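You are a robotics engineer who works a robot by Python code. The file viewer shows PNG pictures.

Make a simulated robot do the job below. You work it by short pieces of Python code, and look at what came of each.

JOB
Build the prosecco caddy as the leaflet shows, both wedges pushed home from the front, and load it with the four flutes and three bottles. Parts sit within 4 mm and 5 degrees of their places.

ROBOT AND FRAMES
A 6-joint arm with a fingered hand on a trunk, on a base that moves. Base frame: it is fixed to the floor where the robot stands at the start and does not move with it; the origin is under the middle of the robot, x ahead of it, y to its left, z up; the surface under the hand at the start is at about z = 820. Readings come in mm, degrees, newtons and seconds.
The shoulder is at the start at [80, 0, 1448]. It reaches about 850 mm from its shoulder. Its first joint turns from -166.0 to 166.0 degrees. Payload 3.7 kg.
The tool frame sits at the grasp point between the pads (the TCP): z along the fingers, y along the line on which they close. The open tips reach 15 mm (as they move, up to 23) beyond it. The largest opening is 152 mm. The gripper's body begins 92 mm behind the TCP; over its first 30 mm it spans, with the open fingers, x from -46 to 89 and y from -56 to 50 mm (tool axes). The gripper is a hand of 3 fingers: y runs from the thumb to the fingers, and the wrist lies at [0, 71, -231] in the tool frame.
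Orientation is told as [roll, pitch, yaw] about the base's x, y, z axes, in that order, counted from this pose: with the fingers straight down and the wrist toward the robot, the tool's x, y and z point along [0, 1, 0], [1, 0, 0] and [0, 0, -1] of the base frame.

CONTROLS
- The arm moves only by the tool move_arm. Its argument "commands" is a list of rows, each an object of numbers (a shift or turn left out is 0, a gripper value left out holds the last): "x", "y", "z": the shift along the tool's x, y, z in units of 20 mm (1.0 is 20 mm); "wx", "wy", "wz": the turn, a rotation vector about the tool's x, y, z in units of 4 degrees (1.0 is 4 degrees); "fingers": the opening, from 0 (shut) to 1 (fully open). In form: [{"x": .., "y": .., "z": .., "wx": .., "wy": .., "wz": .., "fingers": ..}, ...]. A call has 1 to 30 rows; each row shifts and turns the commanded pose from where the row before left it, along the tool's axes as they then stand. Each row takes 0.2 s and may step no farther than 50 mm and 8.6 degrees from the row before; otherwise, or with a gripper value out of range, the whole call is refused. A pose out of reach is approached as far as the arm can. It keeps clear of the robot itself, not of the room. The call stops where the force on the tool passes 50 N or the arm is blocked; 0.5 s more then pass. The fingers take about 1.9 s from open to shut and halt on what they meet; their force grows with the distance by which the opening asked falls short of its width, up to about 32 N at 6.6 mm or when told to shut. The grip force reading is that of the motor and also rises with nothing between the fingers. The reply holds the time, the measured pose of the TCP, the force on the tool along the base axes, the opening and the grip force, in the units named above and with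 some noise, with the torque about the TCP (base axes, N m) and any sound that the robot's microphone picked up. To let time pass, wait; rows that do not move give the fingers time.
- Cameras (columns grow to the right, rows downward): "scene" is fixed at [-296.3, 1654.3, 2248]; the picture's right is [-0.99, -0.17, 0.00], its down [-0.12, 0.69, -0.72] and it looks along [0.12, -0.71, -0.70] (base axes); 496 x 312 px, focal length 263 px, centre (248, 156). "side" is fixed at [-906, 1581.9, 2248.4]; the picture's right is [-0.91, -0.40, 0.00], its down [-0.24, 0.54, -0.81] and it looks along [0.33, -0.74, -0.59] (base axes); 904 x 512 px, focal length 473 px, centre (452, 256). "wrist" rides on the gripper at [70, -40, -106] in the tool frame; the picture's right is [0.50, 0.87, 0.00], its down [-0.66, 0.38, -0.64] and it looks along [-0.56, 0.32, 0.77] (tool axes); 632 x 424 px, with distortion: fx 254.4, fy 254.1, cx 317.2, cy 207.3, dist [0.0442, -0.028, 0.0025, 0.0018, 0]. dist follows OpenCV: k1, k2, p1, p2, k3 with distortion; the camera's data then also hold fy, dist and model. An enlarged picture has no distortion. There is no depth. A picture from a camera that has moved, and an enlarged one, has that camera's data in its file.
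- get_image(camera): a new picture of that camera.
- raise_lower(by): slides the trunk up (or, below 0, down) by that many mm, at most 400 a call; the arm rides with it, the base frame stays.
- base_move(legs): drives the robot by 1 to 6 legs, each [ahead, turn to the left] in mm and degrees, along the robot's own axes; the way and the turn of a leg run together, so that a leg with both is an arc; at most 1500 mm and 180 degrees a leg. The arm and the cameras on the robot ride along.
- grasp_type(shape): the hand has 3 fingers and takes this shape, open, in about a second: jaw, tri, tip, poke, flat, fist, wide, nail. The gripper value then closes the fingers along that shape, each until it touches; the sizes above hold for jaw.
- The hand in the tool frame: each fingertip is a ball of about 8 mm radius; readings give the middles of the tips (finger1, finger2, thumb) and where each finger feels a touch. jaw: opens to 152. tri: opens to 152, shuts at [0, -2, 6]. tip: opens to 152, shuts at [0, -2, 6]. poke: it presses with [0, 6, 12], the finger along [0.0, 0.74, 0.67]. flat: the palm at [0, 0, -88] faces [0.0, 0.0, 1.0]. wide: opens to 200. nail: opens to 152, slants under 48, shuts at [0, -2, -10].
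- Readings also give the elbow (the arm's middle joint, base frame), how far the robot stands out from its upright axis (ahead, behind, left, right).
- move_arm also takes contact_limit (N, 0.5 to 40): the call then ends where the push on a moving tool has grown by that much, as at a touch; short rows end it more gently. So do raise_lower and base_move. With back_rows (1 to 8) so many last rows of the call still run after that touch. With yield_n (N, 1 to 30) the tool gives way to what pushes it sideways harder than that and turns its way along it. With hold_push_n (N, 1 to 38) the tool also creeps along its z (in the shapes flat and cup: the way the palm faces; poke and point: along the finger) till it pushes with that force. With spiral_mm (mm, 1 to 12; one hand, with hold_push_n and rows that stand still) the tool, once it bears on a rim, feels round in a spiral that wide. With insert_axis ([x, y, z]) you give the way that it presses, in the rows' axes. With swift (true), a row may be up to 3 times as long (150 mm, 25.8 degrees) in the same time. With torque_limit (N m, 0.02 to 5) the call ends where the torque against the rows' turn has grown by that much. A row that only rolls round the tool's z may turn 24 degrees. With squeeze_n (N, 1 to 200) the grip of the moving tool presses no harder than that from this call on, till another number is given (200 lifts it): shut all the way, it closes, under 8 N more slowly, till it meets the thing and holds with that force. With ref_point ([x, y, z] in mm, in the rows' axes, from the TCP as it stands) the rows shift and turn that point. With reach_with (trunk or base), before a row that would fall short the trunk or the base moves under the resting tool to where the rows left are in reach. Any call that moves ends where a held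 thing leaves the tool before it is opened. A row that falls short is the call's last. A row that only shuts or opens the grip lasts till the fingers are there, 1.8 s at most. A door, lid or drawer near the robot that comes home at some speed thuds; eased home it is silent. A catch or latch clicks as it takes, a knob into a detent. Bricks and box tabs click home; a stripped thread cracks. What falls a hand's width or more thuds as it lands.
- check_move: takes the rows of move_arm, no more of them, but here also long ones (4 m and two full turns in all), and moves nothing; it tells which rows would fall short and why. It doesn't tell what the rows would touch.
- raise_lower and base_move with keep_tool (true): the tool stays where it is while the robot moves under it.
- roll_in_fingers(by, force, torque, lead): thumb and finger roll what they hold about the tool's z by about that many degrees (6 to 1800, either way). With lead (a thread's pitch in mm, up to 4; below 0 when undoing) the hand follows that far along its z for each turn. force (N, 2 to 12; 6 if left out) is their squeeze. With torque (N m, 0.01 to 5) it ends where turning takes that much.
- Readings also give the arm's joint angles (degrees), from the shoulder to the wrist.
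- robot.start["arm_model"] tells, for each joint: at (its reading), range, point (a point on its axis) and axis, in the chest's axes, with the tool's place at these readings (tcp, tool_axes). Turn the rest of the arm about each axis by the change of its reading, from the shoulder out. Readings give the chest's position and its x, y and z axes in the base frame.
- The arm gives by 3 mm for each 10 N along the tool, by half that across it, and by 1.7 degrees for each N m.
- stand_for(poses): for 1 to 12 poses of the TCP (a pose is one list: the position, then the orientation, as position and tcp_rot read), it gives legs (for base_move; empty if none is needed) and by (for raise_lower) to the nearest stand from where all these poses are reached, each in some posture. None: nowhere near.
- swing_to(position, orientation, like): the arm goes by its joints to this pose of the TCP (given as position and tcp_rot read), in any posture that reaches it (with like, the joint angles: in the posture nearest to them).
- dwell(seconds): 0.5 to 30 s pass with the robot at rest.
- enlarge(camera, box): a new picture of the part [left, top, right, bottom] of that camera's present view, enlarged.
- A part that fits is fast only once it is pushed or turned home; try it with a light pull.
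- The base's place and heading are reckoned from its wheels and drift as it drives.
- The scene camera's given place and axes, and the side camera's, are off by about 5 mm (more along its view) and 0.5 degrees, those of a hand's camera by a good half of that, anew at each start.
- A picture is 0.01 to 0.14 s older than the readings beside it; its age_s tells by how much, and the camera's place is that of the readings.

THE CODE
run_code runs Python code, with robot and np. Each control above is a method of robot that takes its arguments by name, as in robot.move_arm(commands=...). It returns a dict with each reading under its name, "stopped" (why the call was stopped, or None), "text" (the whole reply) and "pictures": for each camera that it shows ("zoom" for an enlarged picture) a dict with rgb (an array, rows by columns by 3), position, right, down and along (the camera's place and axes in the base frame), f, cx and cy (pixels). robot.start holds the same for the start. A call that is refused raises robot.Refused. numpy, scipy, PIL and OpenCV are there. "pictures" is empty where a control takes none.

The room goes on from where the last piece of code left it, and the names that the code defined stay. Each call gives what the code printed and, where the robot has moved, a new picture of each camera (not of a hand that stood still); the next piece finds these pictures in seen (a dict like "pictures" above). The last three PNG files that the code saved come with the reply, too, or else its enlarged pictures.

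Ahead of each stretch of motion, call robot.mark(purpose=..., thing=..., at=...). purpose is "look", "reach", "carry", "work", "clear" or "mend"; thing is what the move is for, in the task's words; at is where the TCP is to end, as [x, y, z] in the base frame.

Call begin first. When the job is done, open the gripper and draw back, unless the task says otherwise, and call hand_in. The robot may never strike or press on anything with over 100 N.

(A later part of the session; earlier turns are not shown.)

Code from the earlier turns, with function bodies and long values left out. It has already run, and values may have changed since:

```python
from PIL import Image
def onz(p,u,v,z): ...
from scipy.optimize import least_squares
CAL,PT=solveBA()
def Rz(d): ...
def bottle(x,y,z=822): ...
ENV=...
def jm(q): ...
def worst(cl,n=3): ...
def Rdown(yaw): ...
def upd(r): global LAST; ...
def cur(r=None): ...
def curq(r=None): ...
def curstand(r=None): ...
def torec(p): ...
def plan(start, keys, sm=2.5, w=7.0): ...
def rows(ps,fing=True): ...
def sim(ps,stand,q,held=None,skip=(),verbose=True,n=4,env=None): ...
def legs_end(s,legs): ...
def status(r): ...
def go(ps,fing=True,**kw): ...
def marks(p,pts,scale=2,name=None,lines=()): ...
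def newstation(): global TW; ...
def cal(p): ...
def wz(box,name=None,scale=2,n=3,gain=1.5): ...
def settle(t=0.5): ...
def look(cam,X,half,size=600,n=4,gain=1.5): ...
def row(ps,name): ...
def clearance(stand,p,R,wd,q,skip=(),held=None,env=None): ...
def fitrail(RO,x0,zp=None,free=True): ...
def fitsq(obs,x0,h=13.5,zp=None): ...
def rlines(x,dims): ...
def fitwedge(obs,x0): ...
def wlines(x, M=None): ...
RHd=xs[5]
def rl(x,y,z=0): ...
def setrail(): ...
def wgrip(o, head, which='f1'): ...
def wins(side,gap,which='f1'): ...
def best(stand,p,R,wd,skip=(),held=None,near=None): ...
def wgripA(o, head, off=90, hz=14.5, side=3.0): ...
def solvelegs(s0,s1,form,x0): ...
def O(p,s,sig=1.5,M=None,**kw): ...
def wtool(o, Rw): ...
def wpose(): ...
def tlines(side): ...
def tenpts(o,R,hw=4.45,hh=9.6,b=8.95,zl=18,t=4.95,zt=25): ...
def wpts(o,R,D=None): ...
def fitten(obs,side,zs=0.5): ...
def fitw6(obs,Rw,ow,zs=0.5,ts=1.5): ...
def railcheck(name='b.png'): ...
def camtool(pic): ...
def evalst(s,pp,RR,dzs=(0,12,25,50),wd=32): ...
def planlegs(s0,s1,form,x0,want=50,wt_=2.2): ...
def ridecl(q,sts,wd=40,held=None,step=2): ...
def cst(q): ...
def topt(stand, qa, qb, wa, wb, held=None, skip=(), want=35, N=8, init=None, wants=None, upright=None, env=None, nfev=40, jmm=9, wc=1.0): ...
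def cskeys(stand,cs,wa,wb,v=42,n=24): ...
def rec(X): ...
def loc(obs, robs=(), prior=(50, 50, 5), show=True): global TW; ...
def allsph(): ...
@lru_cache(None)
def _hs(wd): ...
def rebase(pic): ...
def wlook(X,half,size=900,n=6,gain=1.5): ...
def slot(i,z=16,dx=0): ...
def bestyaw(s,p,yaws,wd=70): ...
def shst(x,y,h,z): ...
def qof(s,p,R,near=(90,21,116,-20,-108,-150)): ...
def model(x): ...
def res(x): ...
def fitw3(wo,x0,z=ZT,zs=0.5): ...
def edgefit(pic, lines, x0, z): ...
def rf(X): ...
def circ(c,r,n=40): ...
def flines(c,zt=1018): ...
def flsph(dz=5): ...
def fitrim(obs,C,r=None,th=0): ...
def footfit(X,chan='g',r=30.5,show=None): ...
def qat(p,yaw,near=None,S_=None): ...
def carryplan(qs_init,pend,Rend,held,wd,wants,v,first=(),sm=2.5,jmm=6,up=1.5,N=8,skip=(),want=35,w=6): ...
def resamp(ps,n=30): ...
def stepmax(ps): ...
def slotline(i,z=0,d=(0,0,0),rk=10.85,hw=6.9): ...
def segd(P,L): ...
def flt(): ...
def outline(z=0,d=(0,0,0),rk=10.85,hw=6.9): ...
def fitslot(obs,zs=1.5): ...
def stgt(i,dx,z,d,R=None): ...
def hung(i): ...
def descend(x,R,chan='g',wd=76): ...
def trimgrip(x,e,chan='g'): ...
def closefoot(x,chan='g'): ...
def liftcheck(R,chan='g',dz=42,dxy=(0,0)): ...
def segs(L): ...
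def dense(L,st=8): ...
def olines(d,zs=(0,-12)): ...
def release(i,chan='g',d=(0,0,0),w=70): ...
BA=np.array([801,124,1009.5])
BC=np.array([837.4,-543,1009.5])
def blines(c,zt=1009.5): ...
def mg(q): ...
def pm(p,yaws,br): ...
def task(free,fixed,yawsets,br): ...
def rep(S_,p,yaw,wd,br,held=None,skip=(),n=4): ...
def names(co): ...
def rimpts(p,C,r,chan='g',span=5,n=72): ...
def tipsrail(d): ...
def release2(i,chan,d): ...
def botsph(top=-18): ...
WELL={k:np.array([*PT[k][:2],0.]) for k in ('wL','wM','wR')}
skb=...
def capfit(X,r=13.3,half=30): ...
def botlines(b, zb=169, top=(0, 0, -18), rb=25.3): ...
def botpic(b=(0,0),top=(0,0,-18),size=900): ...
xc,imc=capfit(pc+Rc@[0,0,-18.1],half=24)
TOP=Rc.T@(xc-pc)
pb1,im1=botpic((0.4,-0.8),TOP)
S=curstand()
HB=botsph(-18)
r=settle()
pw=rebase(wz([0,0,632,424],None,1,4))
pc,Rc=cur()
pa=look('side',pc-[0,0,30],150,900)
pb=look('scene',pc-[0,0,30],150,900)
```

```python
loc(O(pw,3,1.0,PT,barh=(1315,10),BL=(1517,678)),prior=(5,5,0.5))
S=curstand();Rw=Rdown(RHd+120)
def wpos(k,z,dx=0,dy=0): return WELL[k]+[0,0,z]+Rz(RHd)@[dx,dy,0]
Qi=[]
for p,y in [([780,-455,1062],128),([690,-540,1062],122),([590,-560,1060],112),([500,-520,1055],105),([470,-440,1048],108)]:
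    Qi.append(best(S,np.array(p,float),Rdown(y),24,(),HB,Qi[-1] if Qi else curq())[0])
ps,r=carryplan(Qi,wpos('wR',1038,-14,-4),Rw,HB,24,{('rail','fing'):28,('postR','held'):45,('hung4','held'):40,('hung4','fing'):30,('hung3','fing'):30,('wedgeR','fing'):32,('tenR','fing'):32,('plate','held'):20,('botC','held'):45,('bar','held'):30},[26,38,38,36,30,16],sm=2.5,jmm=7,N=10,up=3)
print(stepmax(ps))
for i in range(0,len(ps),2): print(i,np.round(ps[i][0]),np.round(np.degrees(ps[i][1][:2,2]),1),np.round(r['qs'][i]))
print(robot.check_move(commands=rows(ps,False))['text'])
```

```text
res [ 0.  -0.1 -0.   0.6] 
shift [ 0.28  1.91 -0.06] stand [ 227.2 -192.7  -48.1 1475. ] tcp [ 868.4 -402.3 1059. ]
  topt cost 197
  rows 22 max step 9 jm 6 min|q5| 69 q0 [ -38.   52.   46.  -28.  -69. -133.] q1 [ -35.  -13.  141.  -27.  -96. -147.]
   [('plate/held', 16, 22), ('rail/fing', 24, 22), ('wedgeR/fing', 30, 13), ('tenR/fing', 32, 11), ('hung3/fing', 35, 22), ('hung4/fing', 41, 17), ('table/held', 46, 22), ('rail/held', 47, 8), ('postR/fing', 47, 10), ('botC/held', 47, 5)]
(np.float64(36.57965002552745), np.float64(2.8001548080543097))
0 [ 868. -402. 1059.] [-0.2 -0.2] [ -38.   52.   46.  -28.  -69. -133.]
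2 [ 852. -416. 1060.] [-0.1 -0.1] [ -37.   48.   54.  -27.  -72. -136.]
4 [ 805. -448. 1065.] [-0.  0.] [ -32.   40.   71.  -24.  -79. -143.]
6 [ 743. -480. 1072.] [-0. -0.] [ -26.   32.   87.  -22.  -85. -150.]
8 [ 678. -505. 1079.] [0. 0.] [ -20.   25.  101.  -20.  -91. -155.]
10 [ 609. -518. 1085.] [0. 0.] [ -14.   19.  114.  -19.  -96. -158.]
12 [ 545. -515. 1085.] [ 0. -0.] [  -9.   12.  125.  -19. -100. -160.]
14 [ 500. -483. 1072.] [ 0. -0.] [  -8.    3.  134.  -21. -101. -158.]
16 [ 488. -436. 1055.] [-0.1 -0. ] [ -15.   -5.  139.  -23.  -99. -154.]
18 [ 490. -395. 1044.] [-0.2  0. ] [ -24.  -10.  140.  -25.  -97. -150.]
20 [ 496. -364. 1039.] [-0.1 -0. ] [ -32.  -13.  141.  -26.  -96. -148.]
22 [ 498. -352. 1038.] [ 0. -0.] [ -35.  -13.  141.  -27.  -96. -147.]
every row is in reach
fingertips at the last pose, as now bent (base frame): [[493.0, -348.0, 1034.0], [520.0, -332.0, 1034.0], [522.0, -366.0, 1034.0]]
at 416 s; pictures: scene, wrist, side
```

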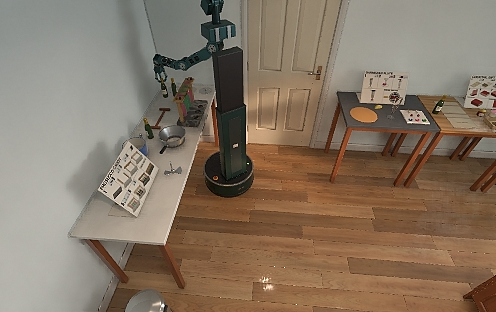

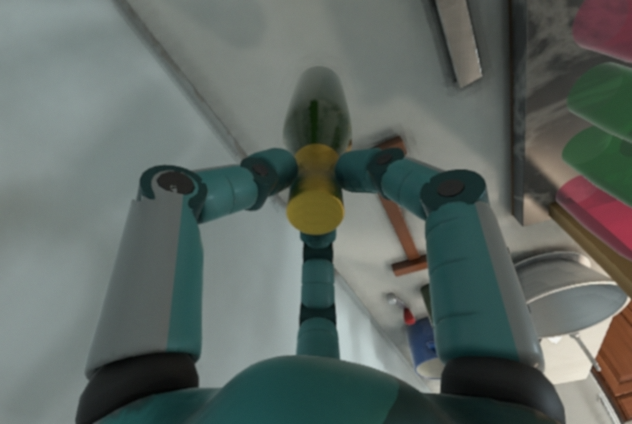

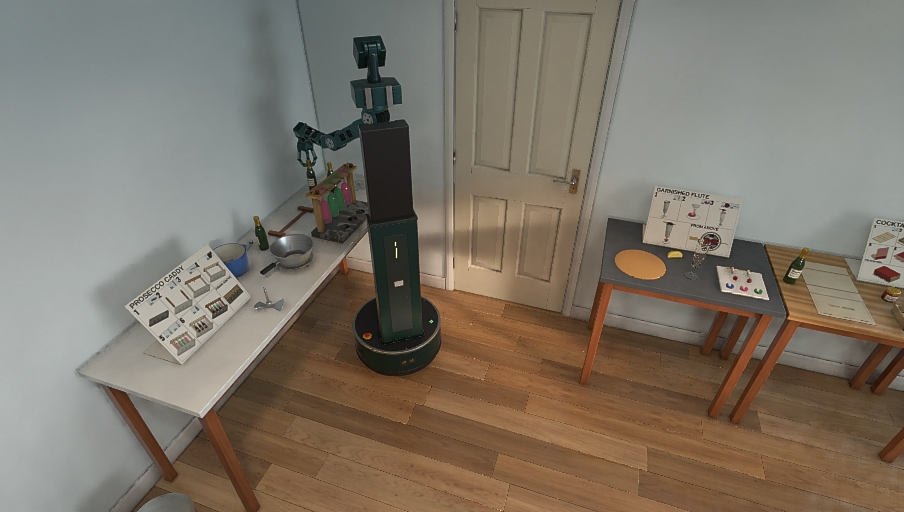

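```python
rr=go(ps,fing=False);r=settle();print(r.get('touch'),r['mean force'])
pc,Rc=cur();BOT=np.array([0.4,-0.8])
def wlinesW(d=(0,0,0),ks=('wL','wM','wR')): return [circ(WELL[k]+[0,0,852.5]+np.array(d),27,80) for k in ks]
def wellpics(k,d=(0,0,0),cams=('side','scene')):
    pc,Rc=cur();B=pc+Rc@[*BOT,169];X=(WELL[k]+[0,0,852.5]+B)/2
    pw=wlook(X,52,1000,6);ims=[marks(pw,{},1,None,wlinesW(d)+botlines(BOT,169,TOP)[1:])];pf=[look(c,X,55,500,6) for c in cams]
    ims.append(np.vstack([marks(p,{},1,None,wlinesW()+botlines(BOT,169,TOP)[2:]) for p in pf]))
    row(ims,'a.png');return pw,pf
pw,pf=wellpics('wR')
pwf=rebase(wz([0,0,632,424],None,1,4))
Image.fromarray(marks(pwf,{k:v for k,v in PT.items() if k in ('BR','BL','FR','barh')},3,None,olines((0,0,0),(0,-12))+wlinesW())).save('b.png')
```

```text
stop: None | p [ 499.5 -353.3 1038.7] rot [ -0.2  -0.3 123.2] w 32.0 g 19.7 F [0.5, 0.2, -3.6] T [-0.02, 0.03, 0.01] q [ -34.  -13.  142.  -26.  -96. -147.] stand [ 226.9 -193.1  -48.1 1475. ]
  err [ 1.5 -1.1  0.7] [ 0.4  0.  -0.2]
stop: None | p [ 499.5 -353.4 1038.8] rot [ -0.2  -0.3 123.2] w 32.0 g 19.7 F [0.4, -0.1, -4.2] T [-0.01, -0.02, 0.0] q [ -34.  -13.  142.  -26.  -96. -147.] stand [ 227.  -193.   -48.1 1475. ]
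[[12.8, 5.8, 3.7], [-11.3, 4.3, 4.3], [0.2, -16.1, 5.3]] [-0.13, -0.14, -4.14]
at 422 s; pictures: scene, wrist, side, a.png, b.png
```

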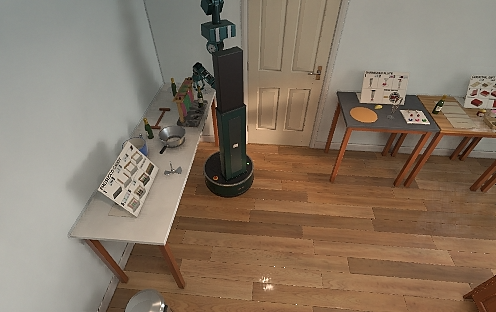

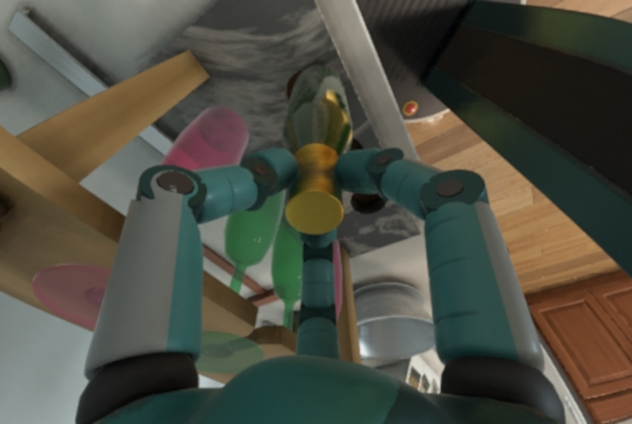

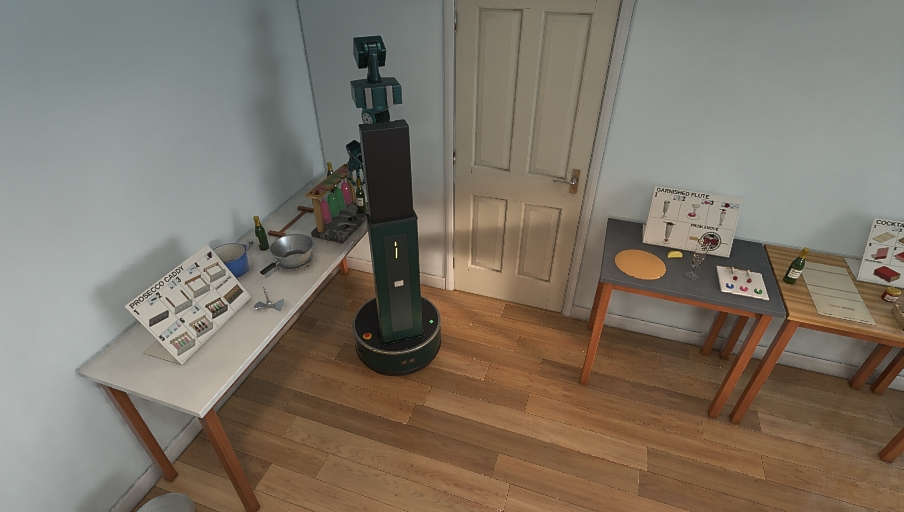

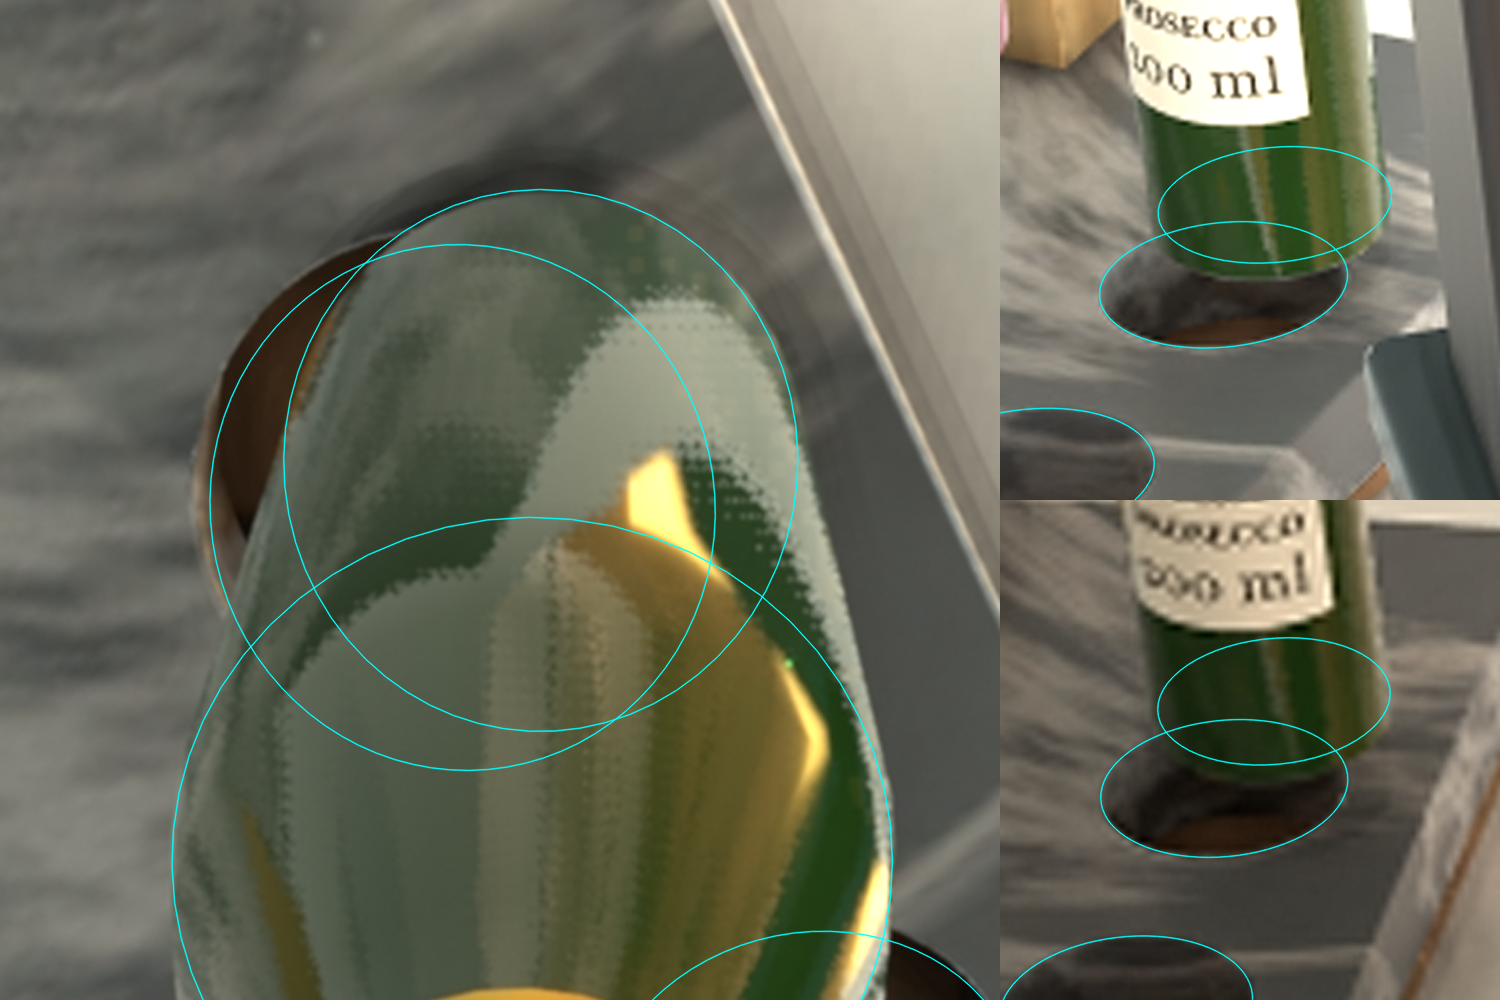

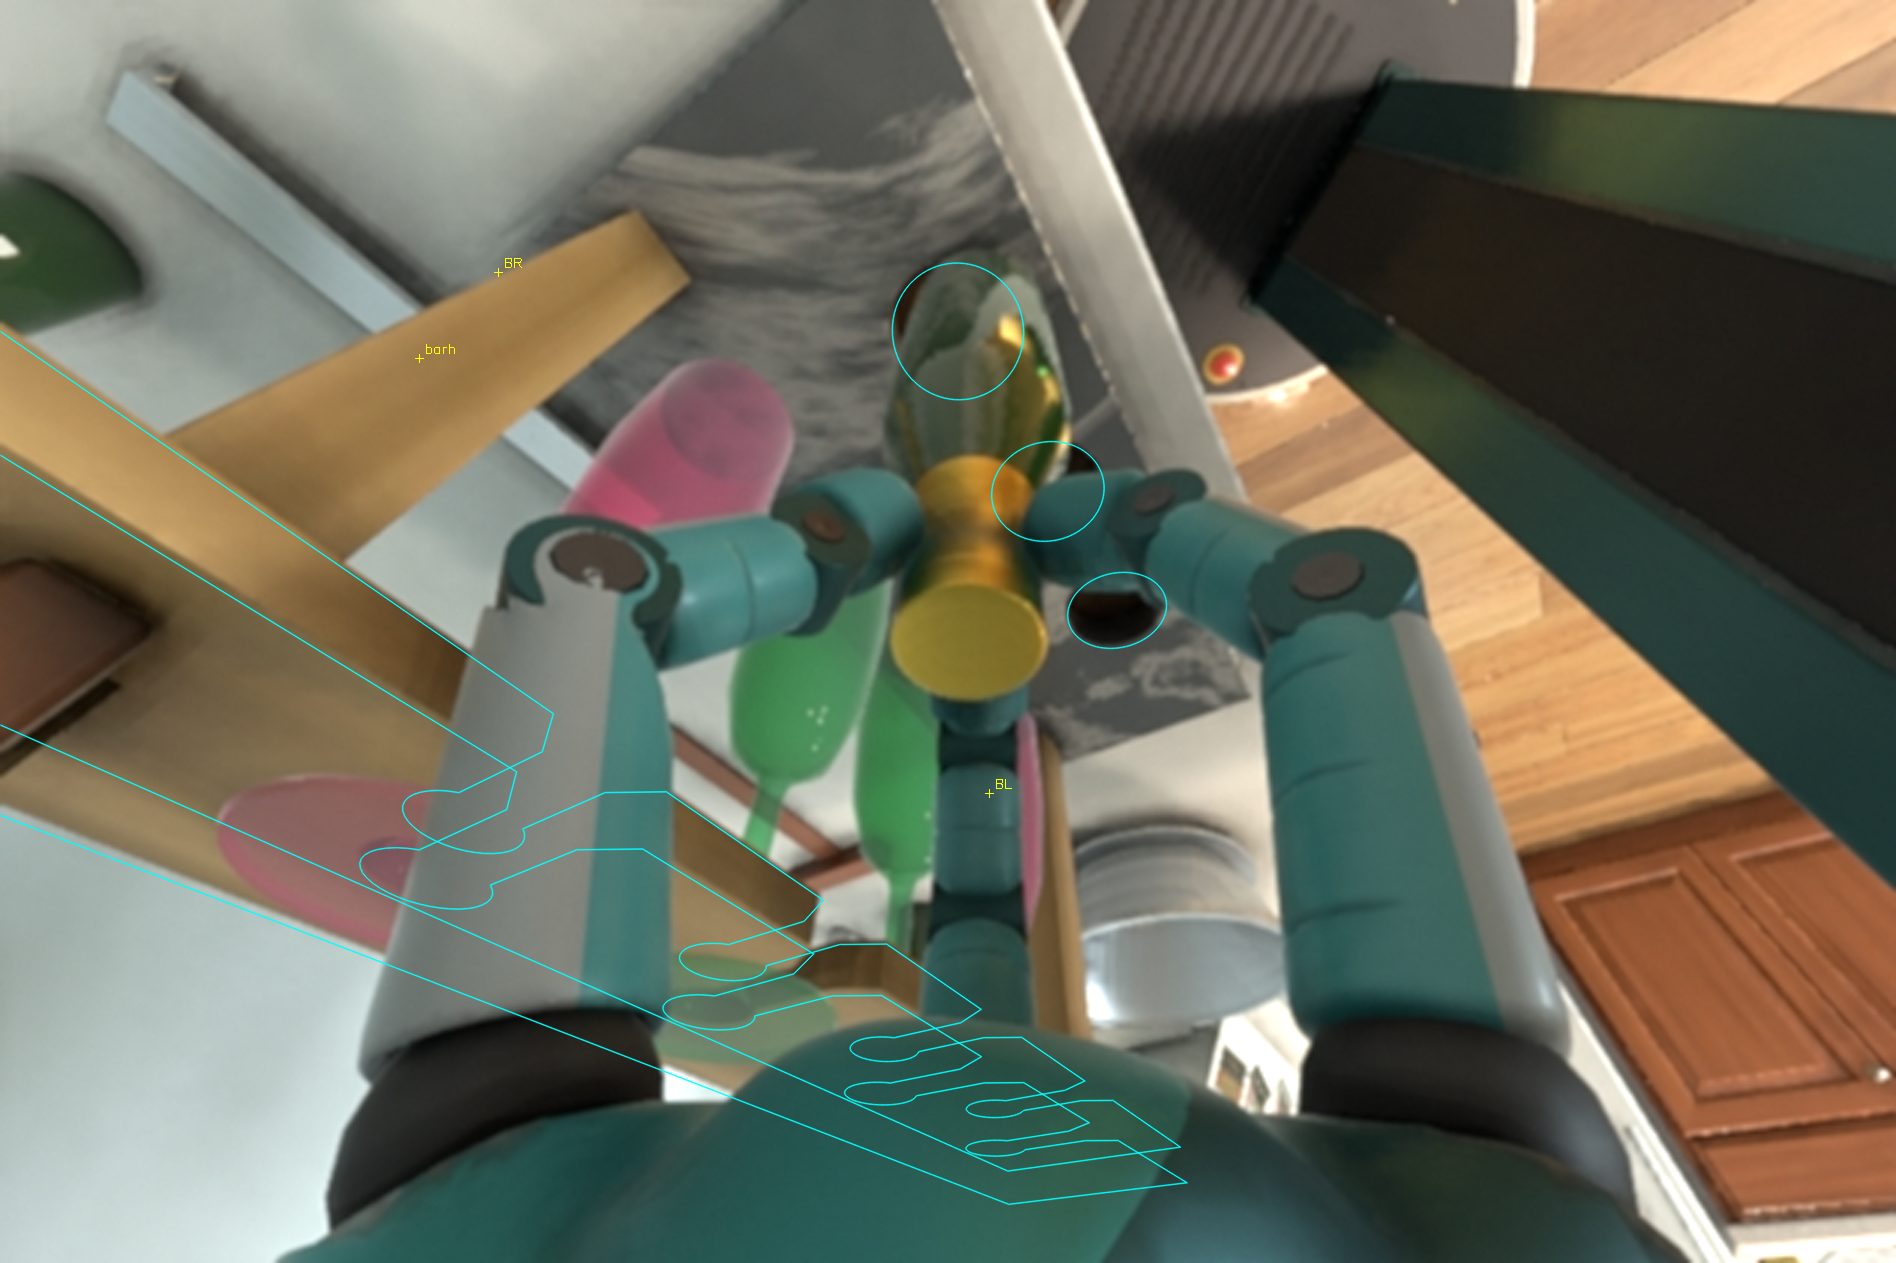

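```python
def wellfit(obs,r=27.0):
    # obs: (pic,key,pixels)
    def res(d): return np.concatenate([[np.linalg.norm(onz(cal(p),u,v,852.5)[:2]-WELL[k][:2]-d)-r for u,v in px] for p,k,px in obs])
    s=least_squares(res,[0,0.],loss='soft_l1',f_scale=0.3);print('well offset',np.round(s.x,2),np.round(s.fun,1));return np.array([*s.x,0])
dw=wellfit([(pw,'wR',[(192,470),(198,420),(220,365),(268,297),(330,254),(390,233),(196,540),(213,590),(226,615)]),(pw,'wM',[(895,931),(950,957),(995,995)])])
def btgt(k,z,d): return WELL[k]+d+[0,0,z]-Rw@[BOT[0],BOT[1],0]
p0,R0_=cur();print(np.round(btgt('wR',1029,dw)-p0,1))
ps=plan((p0,R0_,24),[(btgt('wR',1029.5,dw),Rw,24,6)],sm=1.0)
rr=go(ps,fing=False);r=settle();print(r['mean force'])
pc,Rc=cur();print('bottom - well',np.round(pc+Rc@[*BOT,169]-WELL['wR']-dw,1))
pw,pf=wellpics('wR',dw)
```

```text
well offset [ 0.61 -2.46] [ 0.1  0.2 -0.  -0.  -0.3 -0.4  0.3  0.1  0.   0.1  0.7  1.5]
[12.8  4.4 -9.8]
stop: None | p [ 511.8 -349.4 1030.5] rot [  0.    0.3 123.3] w 32.0 g 20.1 F [0.6, 0.0, -4.2] T [0.03, -0.02, 0.05] q [ -37.  -12.  138.  -28.  -95. -144.] stand [ 226.9 -193.1  -48.1 1475. ]
  err [-0.5 -0.4  1. ] [-0.3 -0.2 -0.1]
stop: None | p [ 511.7 -349.4 1030.4] rot [  0.    0.3 123.3] w 32.0 g 20.4 F [0.2, 0.1, -3.9] T [0.01, -0.02, 0.02] q [ -37.  -12.  138.  -28.  -95. -144.] stand [ 227.  -193.   -48.1 1475. ]
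[-0.07, 0.46, -3.83]
bottom - well [ -0.1  -1.1 861.4]
at 423 s; pictures: scene, wrist, side, a.png
```

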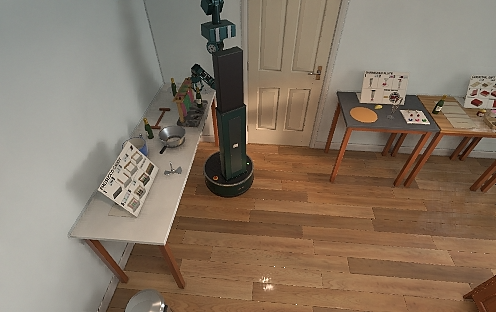

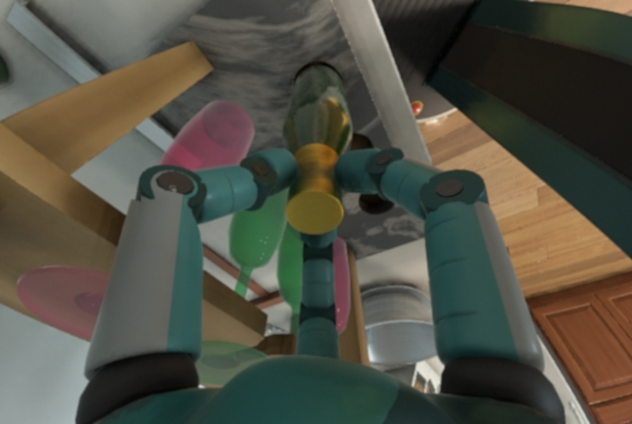

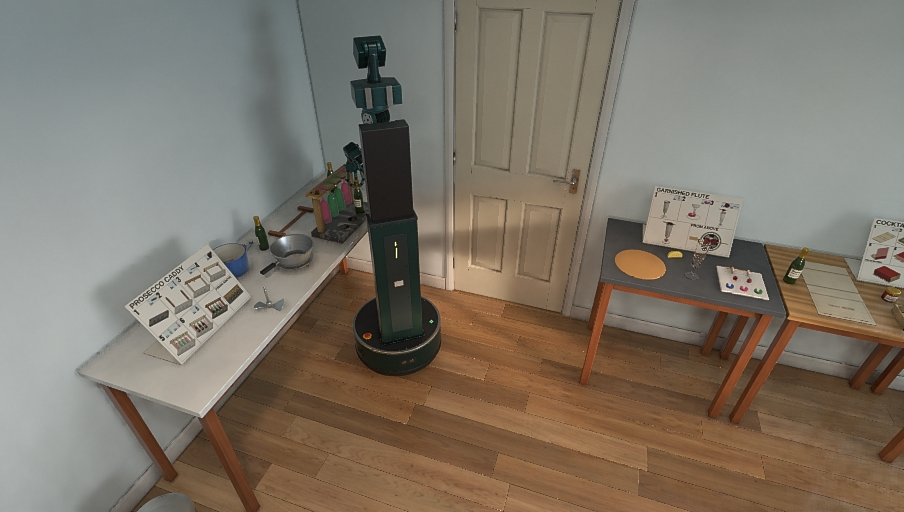

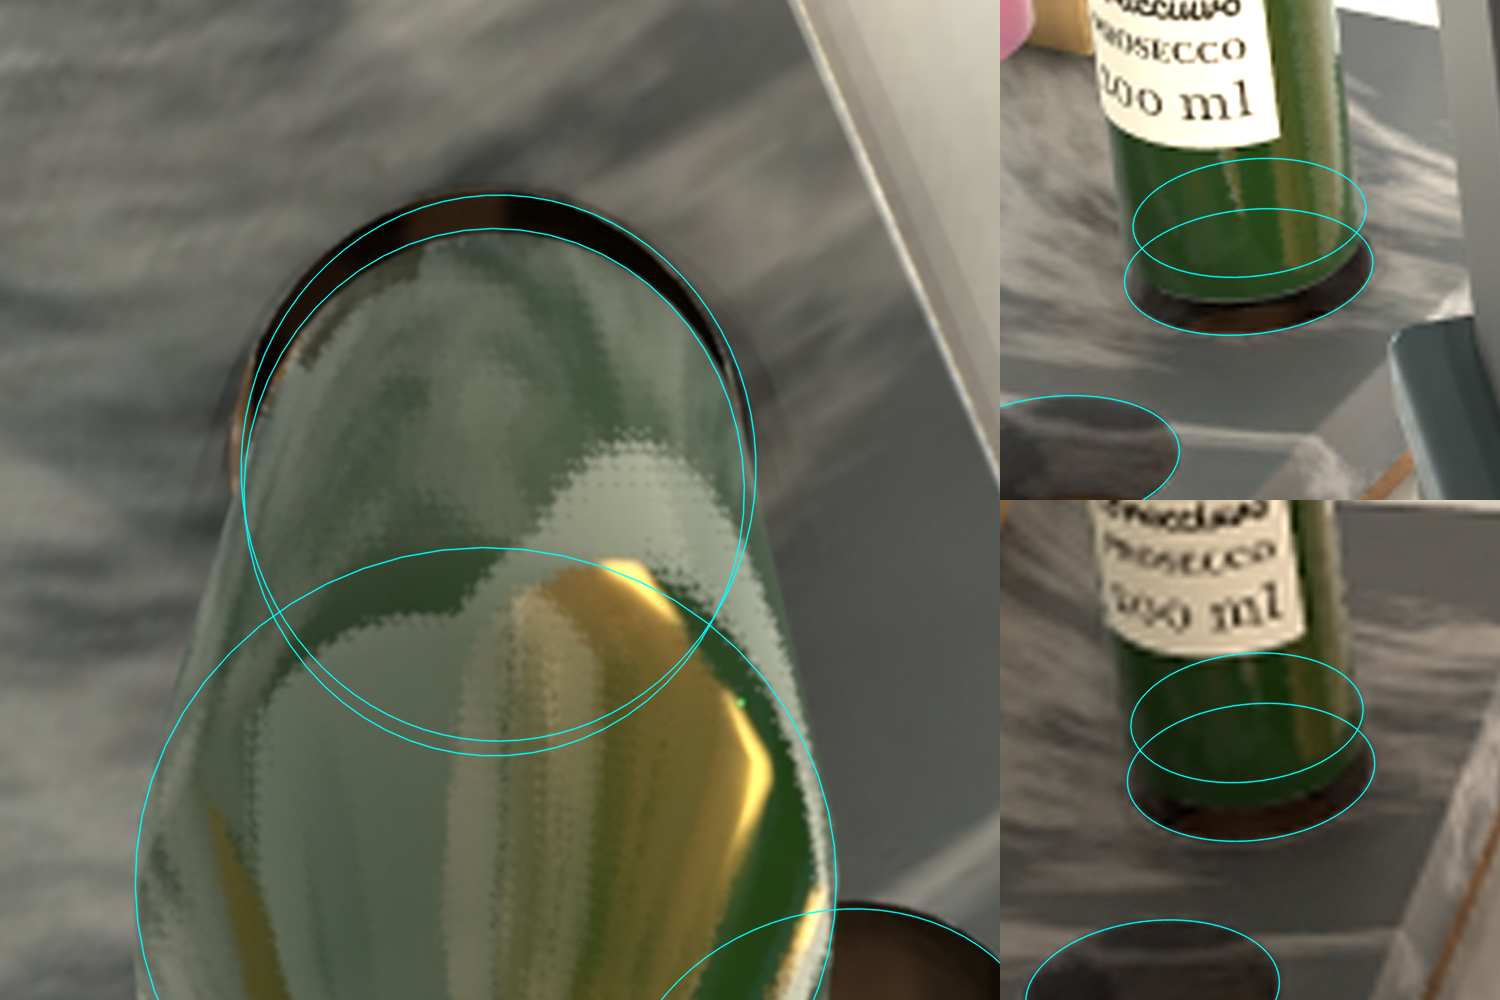

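```python
def botfit(p,px,r=25.3,zb=166.3):
    pc,Rc=cur();z=(pc+Rc@[0,0,zb])[2];P=np.array([onz(cal(p),u,v,z)[:2] for u,v in px])
    s=least_squares(lambda x:np.linalg.norm(P-x,axis=1)-r,(pc+Rc@[*BOT,zb])[:2]);b=Rc.T@(np.array([*s.x,z])-pc);print('bottom in tool',np.round(b,2),np.round(s.fun,1));return b[:2]
dw=wellfit([(pw,'wR',[(490,186),(400,204),(310,270),(254,350),(232,430),(231,490),(590,203),(680,270),(735,360),(752,420)]),(pw,'wM',[(850,902),(930,917),(990,960)])])
BOT=botfit(pw,[(490,234),(400,251),(330,301),(270,385),(600,254),(680,320),(735,410)])
p0,R0_=cur();err=p0+R0_@[*BOT,169]-WELL['wR']-dw;print('bottom - well',np.round(err,1))
def lower(k,err,zend=990):
    p0,R0_=cur();a=p0-[err[0],err[1],0]
    ps=plan((p0,R0_,24),[(a-[0,0,3],R0_,24,3),(np.array([a[0],a[1],zend]),R0_,24,5)],sm=0.6)
    rr=go(ps,fing=False,contact_limit=3.0);r=settle();print(r['mean force'],r.get('touch'));return rr
rr=lower('wR',err)
pw,pf=wellpics('wR',dw)
```

```text
well offset [ 0.88 -3.52] [-0.  -0.1 -0.3  0.1  0.3  0.5  0.3  0.1  0.3  0.5  0.  -0.1 -0.7]
bottom in tool [  0.22  -0.4  166.3 ] [-0.1  0.2 -0.1  0.   0.1 -0.2  0.2]
bottom - well [ -0.5   0.4 861.4]
stop: stopped in row 10: the force on the tool changed by as much as was asked; the commanded pose now lies on the row's line, as far along as the tool got | p [ 511.6 -349.   998. ] rot [  0.    0.2 123.3] w 32.3 g 19.9 F [0.0, 0.0, -3.8] T [0.02, -0.01, 0.02] q [ -37.  -15.  133.  -28.  -88. -141.] stand [ 228.3 -194.3  -48.1 1474.8]
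  err [-0.6  0.8  8. ] [ 0.1  0.1 -0. ]
stop: None | p [ 511.3 -348.7  998. ] rot [  0.    0.2 123.3] w 32.3 g 20.2 F [-0.9, -0.5, -3.2] T [0.02, 0.0, 0.0] q [ -37.  -15.  133.  -28.  -88. -141.] stand [ 227.8 -194.   -48.1 1474.8]
[-0.15, -0.07, -3.34] [[12.5, 4.3, 4.0], [-11.2, 5.1, 3.5], [0.3, -16.2, 4.1]]
at 426 s; pictures: scene, wrist, side, a.png
```

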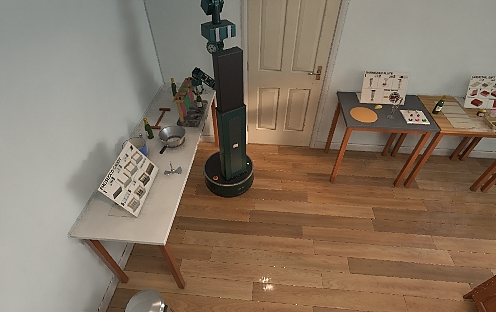

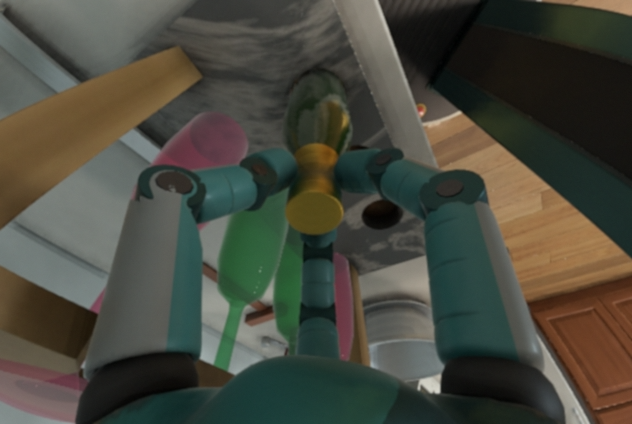

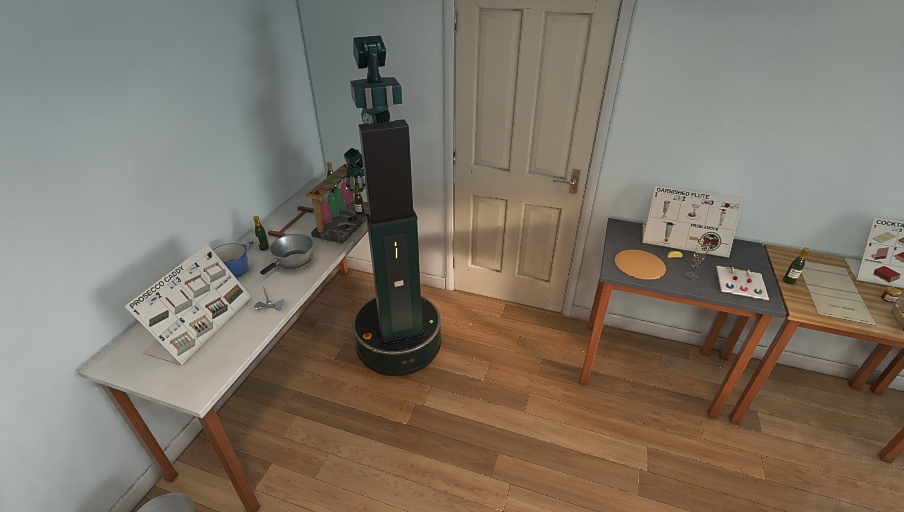

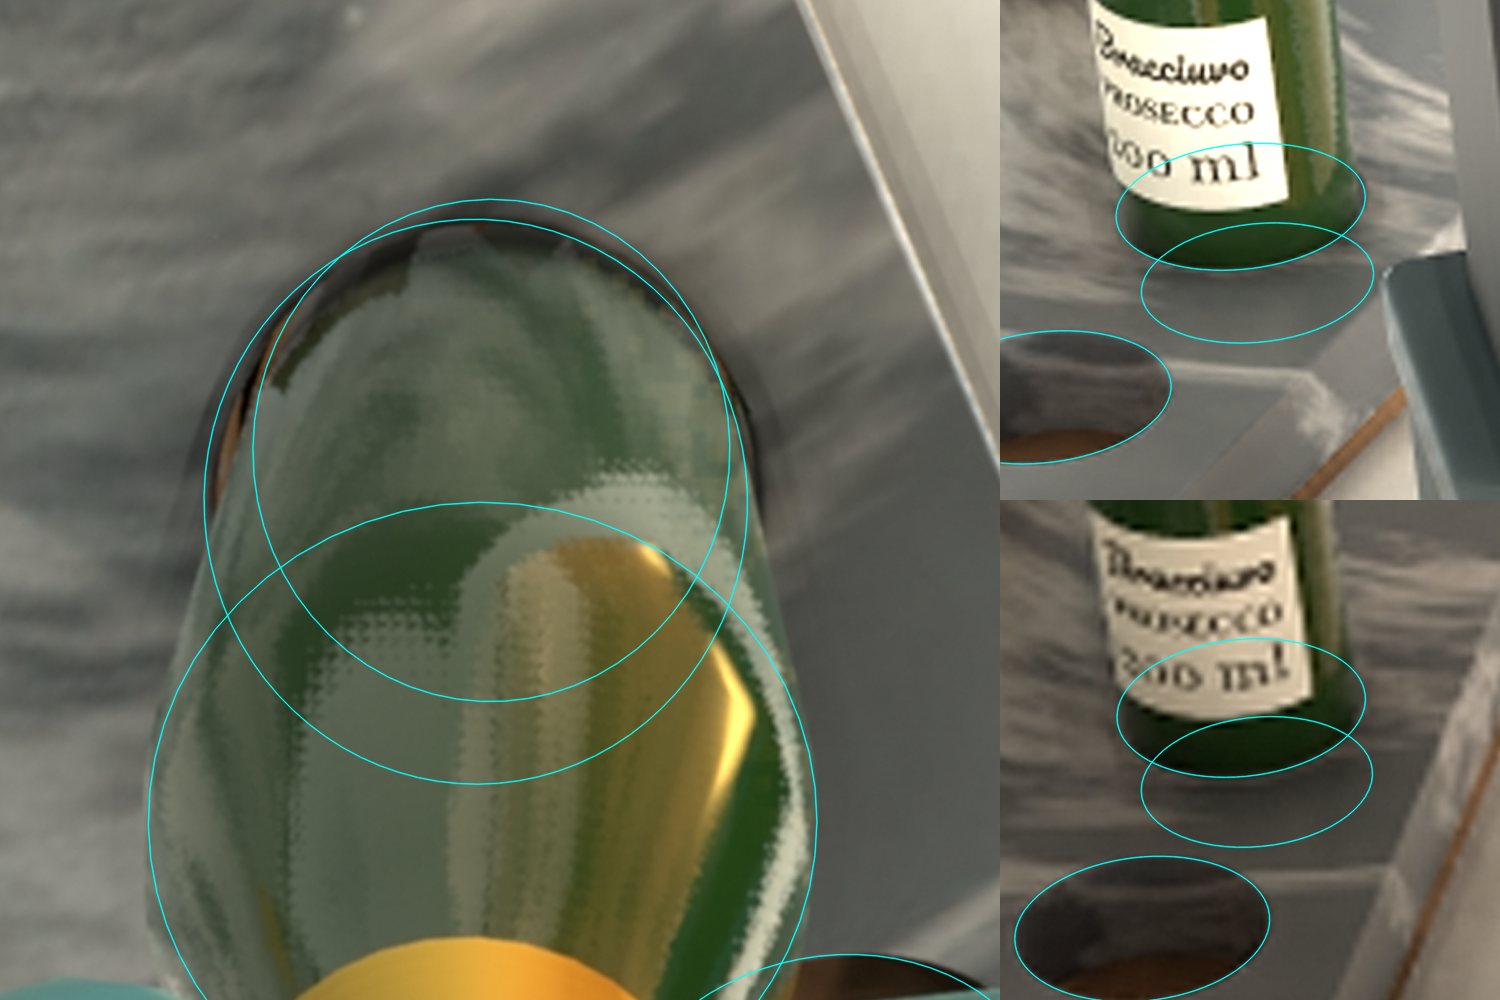

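```python
r=upd(robot.move_arm(commands=[{'z':0.11},{},{}]));status(r);print(r.get('mean force'))
if r['mean force'][2]>-2.0:
    robot.mark(purpose='clear',thing='bottle',at=torec(wpos('wR',1045,-10)))
    r=upd(robot.move_arm(commands=[{'fingers':38/152},{'fingers':45/152},{}]));status(r);print(r['fingertips'],r.get('touch'))
pc,Rc=cur();xc,imc=capfit(np.array([*WELL['wR'][:2],1013.2]),half=24)
pa=look('scene',pc+[0,0,-10],190,900);pb=look('side',pc+[0,0,-10],190,900)
Lb=blines(WELL['wR'],1013.2);row([marks(pa,{},1,None,Lb),marks(pb,{},1,None,Lb)],'a.png')
```

```text
stop: None | p [ 510.6 -348.7  998.1] rot [ -0.    0.3 123.7] w 32.3 g 19.9 F [-0.1, 0.2, 0.9] T [0.03, 0.01, -0.03] q [ -37.  -15.  133.  -27.  -87. -141.] stand [ 226.7 -193.5  -48.1 1475. ]
[-0.28, 0.75, 0.87]
stop: None | p [ 510.5 -348.6  998.2] rot [ -0.    0.3 123.7] w 46.8 g 0.0 F [-0.3, 0.3, -0.2] T [0.03, -0.01, 0.0] q [ -37.  -15.  133.  -27.  -87. -141.] stand [ 226.7 -193.5  -48.1 1475. ]
[[27.2, 15.7, 5.9], [-25.9, 14.8, 6.4], [0.9, -30.9, 5.5]] None
cap [ 513.3 -347.  1013.2] n 50 e 0.16 in tool [ -3.2  -0.3 -15. ]
at 430 s; pictures: scene, wrist, side, a.png
```

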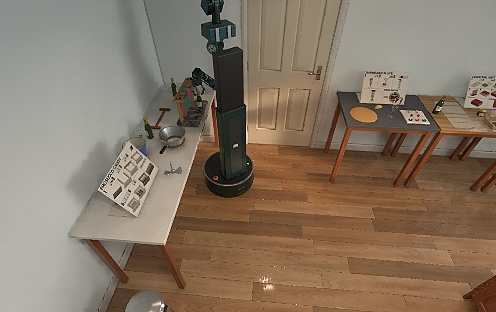

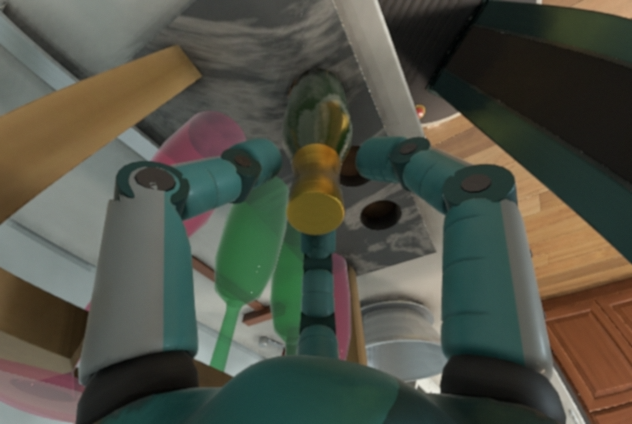

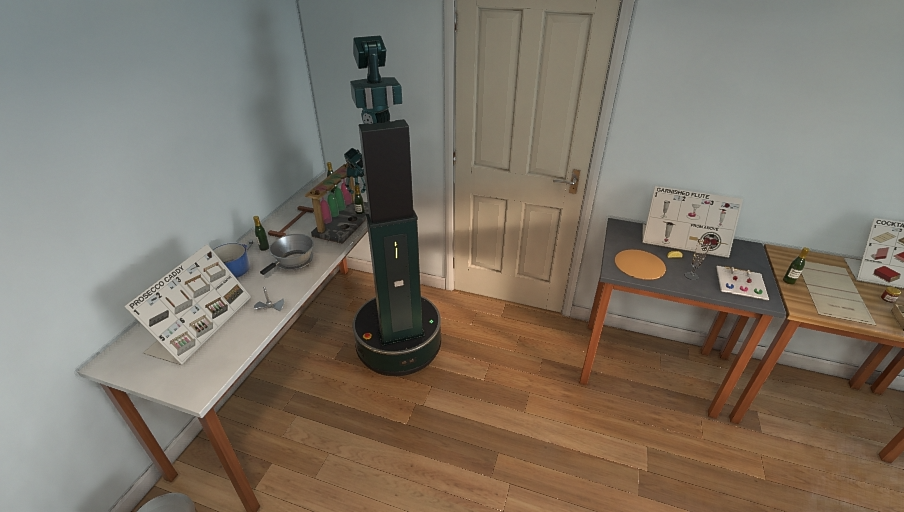

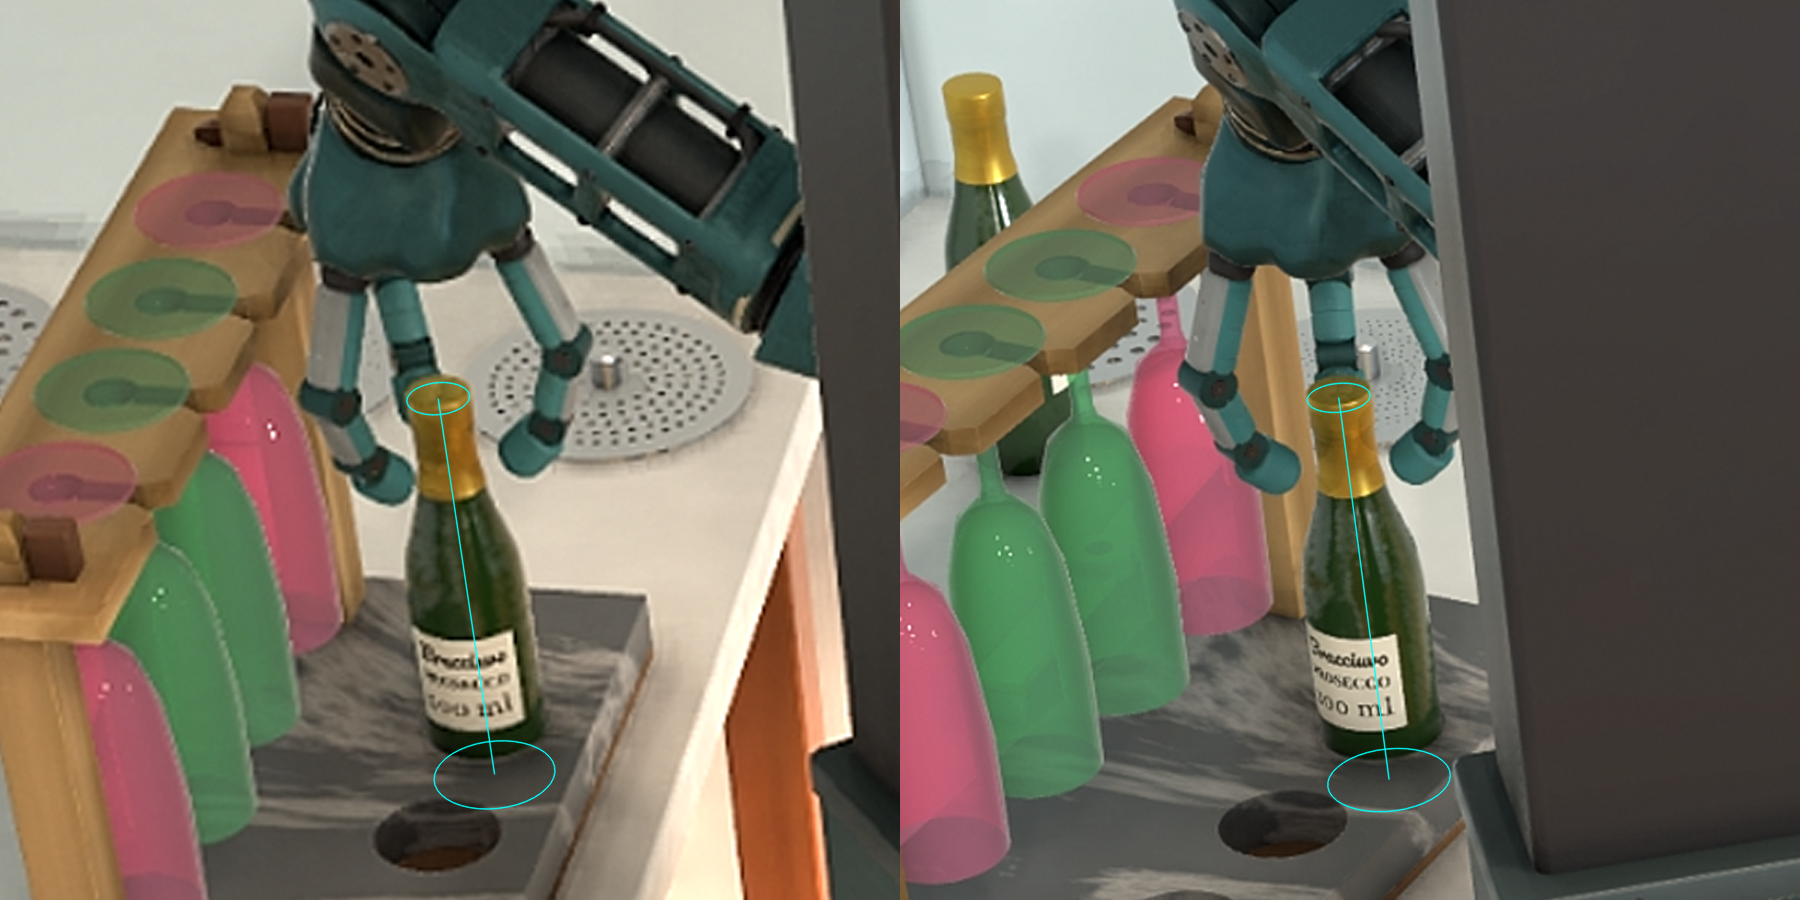

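```python
ENV['inR']=bottle(*WELL['wR'][:2],828.5);BC=np.array([836.2,-542.3,1009.5]);ENV['botC']=bottle(*BC[:2])
S=curstand();p0,R0_=cur();q0=curq()
h_=np.degrees(np.arctan2(BC[1]-S[1]-80*np.sin(np.radians(S[2])),BC[0]-S[0]-80*np.cos(np.radians(S[2]))));Rg=Rdown(h_+158);print(h_+158)
p1=p0+[-3,0,44];qa=best(S,p1,R0_,46,(),None,q0);print(qa);qa=qa[0]
pg=BC+[0,0,52];qb=best(S,pg,Rg,52,(),None,np.array([-23,56,36,-19,-56,-150.]));print(qb);qb=qb[0]
Qi=[qa,np.array([-20,-8,141,-24,-100,-152.]),np.array([-8,3,134,-21,-101,-158.]),np.array([-10,15,122,-19,-99,-160.]),np.array([-16,28,98,-19,-88,-157.]),np.array([-20,42,66,-19,-72,-153.]),qb]
csx=topt(S,qa,qb,46,52,want=40,N=8,init=Qi,wants={('rail','fing'):26,('wedgeR','fing'):32,('tenR','fing'):32,('hung3','fing'):28,('hung4','fing'):30,('inR','fing'):20,('botC','fing'):36},nfev=25,jmm=7)
ps=plan((p0,R0_,46),[(p0+[-2,0,30],R0_,46,20),(p1,R0_,46,20)]+cskeys(S,csx,46,52,[24,40,46,46,30]),sm=1.6,w=7.5)
print(stepmax(ps));r=sim(ps,S,q0,n=12)
for i in range(0,len(ps)): print(i,np.round(ps[i][0]),np.round(ps[i][1][:,2],2),np.round(r['qs'][i]),worst(clearance(S,ps[i][0],ps[i][1],ps[i][2],r['qs'][i]),2))
print(robot.check_move(commands=rows(ps))['text'])
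```

```text
130.51425781244535
(array([ -37.22,  -11.54,  140.87,  -27.74,  -97.62, -146.17]), np.float64(6.130998231998461), np.float64(13.814113415087263), ('rail', 'fing'))
(array([ -23.26,   54.47,   40.28,  -18.29,  -58.76, -150.87]), np.float64(21.127907444110633), np.float64(41.40460231503866), ('botC', 'fing'))
  topt cost 221
(np.float64(43.23069572225515), np.float64(3.8890552547130386))
  rows 18 max step 12 jm 6 min|q5| 59 q0 [ -37.  -15.  133.  -28.  -88. -141.] q1 [ -23.   54.   40.  -18.  -59. -151.]
   [('inR/fing', 7, 2), ('rail/fing', 12, 2), ('rail/hand', 18, 0), ('hung3/fing', 25, 3), ('hung4/hand', 28, 0), ('hung4/fing', 31, 2), ('wedgeR/fing', 33, 9), ('hung3/hand', 35, 0), ('tenR/fing', 37, 9), ('postR/fing', 40, 0), ('botC/fing', 40, 17), ('column/arm', 46, 0)]
0 [ 510. -349.  998.] [ 0. -0. -1.] [ -37.  -15.  133.  -28.  -88. -141.] [(('inR', 'fing'), 7), (('rail', 'fing'), 16)]
1 [ 510. -349. 1004.] [ 0. -0. -1.] [ -37.  -15.  134.  -28.  -89. -141.] [(('inR', 'fing'), 7), (('rail', 'fing'), 15)]
2 [ 509. -349. 1020.] [ 0. -0. -1.] [ -37.  -13.  137.  -28.  -92. -143.] [(('inR', 'fing'), 7), (('rail', 'fing'), 12)]
3 [ 507. -351. 1038.] [-0.   -0.01 -1.  ] [ -37.  -12.  140.  -28.  -97. -146.] [(('inR', 'fing'), 10), (('rail', 'fing'), 14)]
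4 [ 499. -366. 1048.] [-0.04 -0.01 -1.  ] [ -33.   -9.  141.  -28. -100. -151.] [(('inR', 'fing'), 16), (('rail', 'fing'), 21)]
5 [ 488. -391. 1057.] [-0.1  -0.01 -1.  ] [ -27.   -6.  141.  -27. -104. -156.] [(('inR', 'fing'), 25), (('rail', 'fing'), 31)]
6 [ 484. -419. 1069.] [-0.12 -0.01 -0.99] [ -22.   -3.  140.  -27. -106. -161.] [(('rail', 'fing'), 38), (('hung4', 'fing'), 46)]
7 [ 488. -452. 1082.] [-0.11 -0.02 -0.99] [ -16.    2.  138.  -26. -107. -163.] [(('rail', 'fing'), 42), (('wedgeR', 'fing'), 49)]
8 [ 502. -483. 1093.] [-0.09 -0.03 -1.  ] [ -12.    7.  134.  -24. -107. -164.] [(('rail', 'fing'), 34), (('wedgeR', 'fing'), 38)]
9 [ 531. -509. 1098.] [-0.06 -0.03 -1.  ] [ -11.   12.  128.  -23. -104. -164.] [(('rail', 'fing'), 24), (('wedgeR', 'fing'), 33)]
10 [ 571. -525. 1096.] [-0.06 -0.02 -1.  ] [ -12.   18.  119.  -21. -101. -163.] [(('rail', 'fing'), 33), (('tenR', 'fing'), 38)]
11 [ 611. -533. 1090.] [-0.06 -0.   -1.  ] [ -13.   22.  110.  -20.  -98. -161.] [(('rail', 'fing'), 38), (('tenR', 'fing'), 49)]
12 [ 653. -539. 1084.] [-0.07  0.01 -1.  ] [ -16.   28.   99.  -19.  -93. -160.] [(('rail', 'fing'), 46), (('column', 'arm'), 69)]
13 [ 693. -543. 1077.] [-0.08  0.01 -1.  ] [ -18.   33.   88.  -19.  -88. -158.] [(('column', 'arm'), 69), (('rail', 'fing'), 71)]
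14 [ 734. -544. 1071.] [-0.08  0.01 -1.  ] [ -19.   38.   76.  -19.  -82. -156.] [(('column', 'arm'), 69), (('wedgeR', 'arm'), 78)]
15 [ 769. -545. 1067.] [-0.07  0.01 -1.  ] [ -21.   44.   65.  -19.  -76. -155.] [(('botC', 'fing'), 57), (('column', 'arm'), 69)]
16 [ 802. -545. 1064.] [-0.04  0.   -1.  ] [ -22.   49.   53.  -18.  -68. -153.] [(('botC', 'fing'), 42), (('column', 'arm'), 69)]
17 [ 828. -543. 1062.] [-0.01  0.   -1.  ] [ -23.   53.   44.  -18.  -61. -151.] [(('botC', 'fing'), 40), (('column', 'arm'), 69)]
18 [ 836. -542. 1061.] [ 0. -0. -1.] [ -23.   54.   40.  -18.  -59. -151.] [(('botC', 'fing'), 41), (('column', 'arm'), 69)]
every row is in reach
fingertips at the last pose, as now bent (base frame): [[807.0, -560.0, 1053.0], [850.0, -529.0, 1053.0], [857.0, -581.0, 1053.0]]
at 430 s; pictures: scene, wrist, side
```

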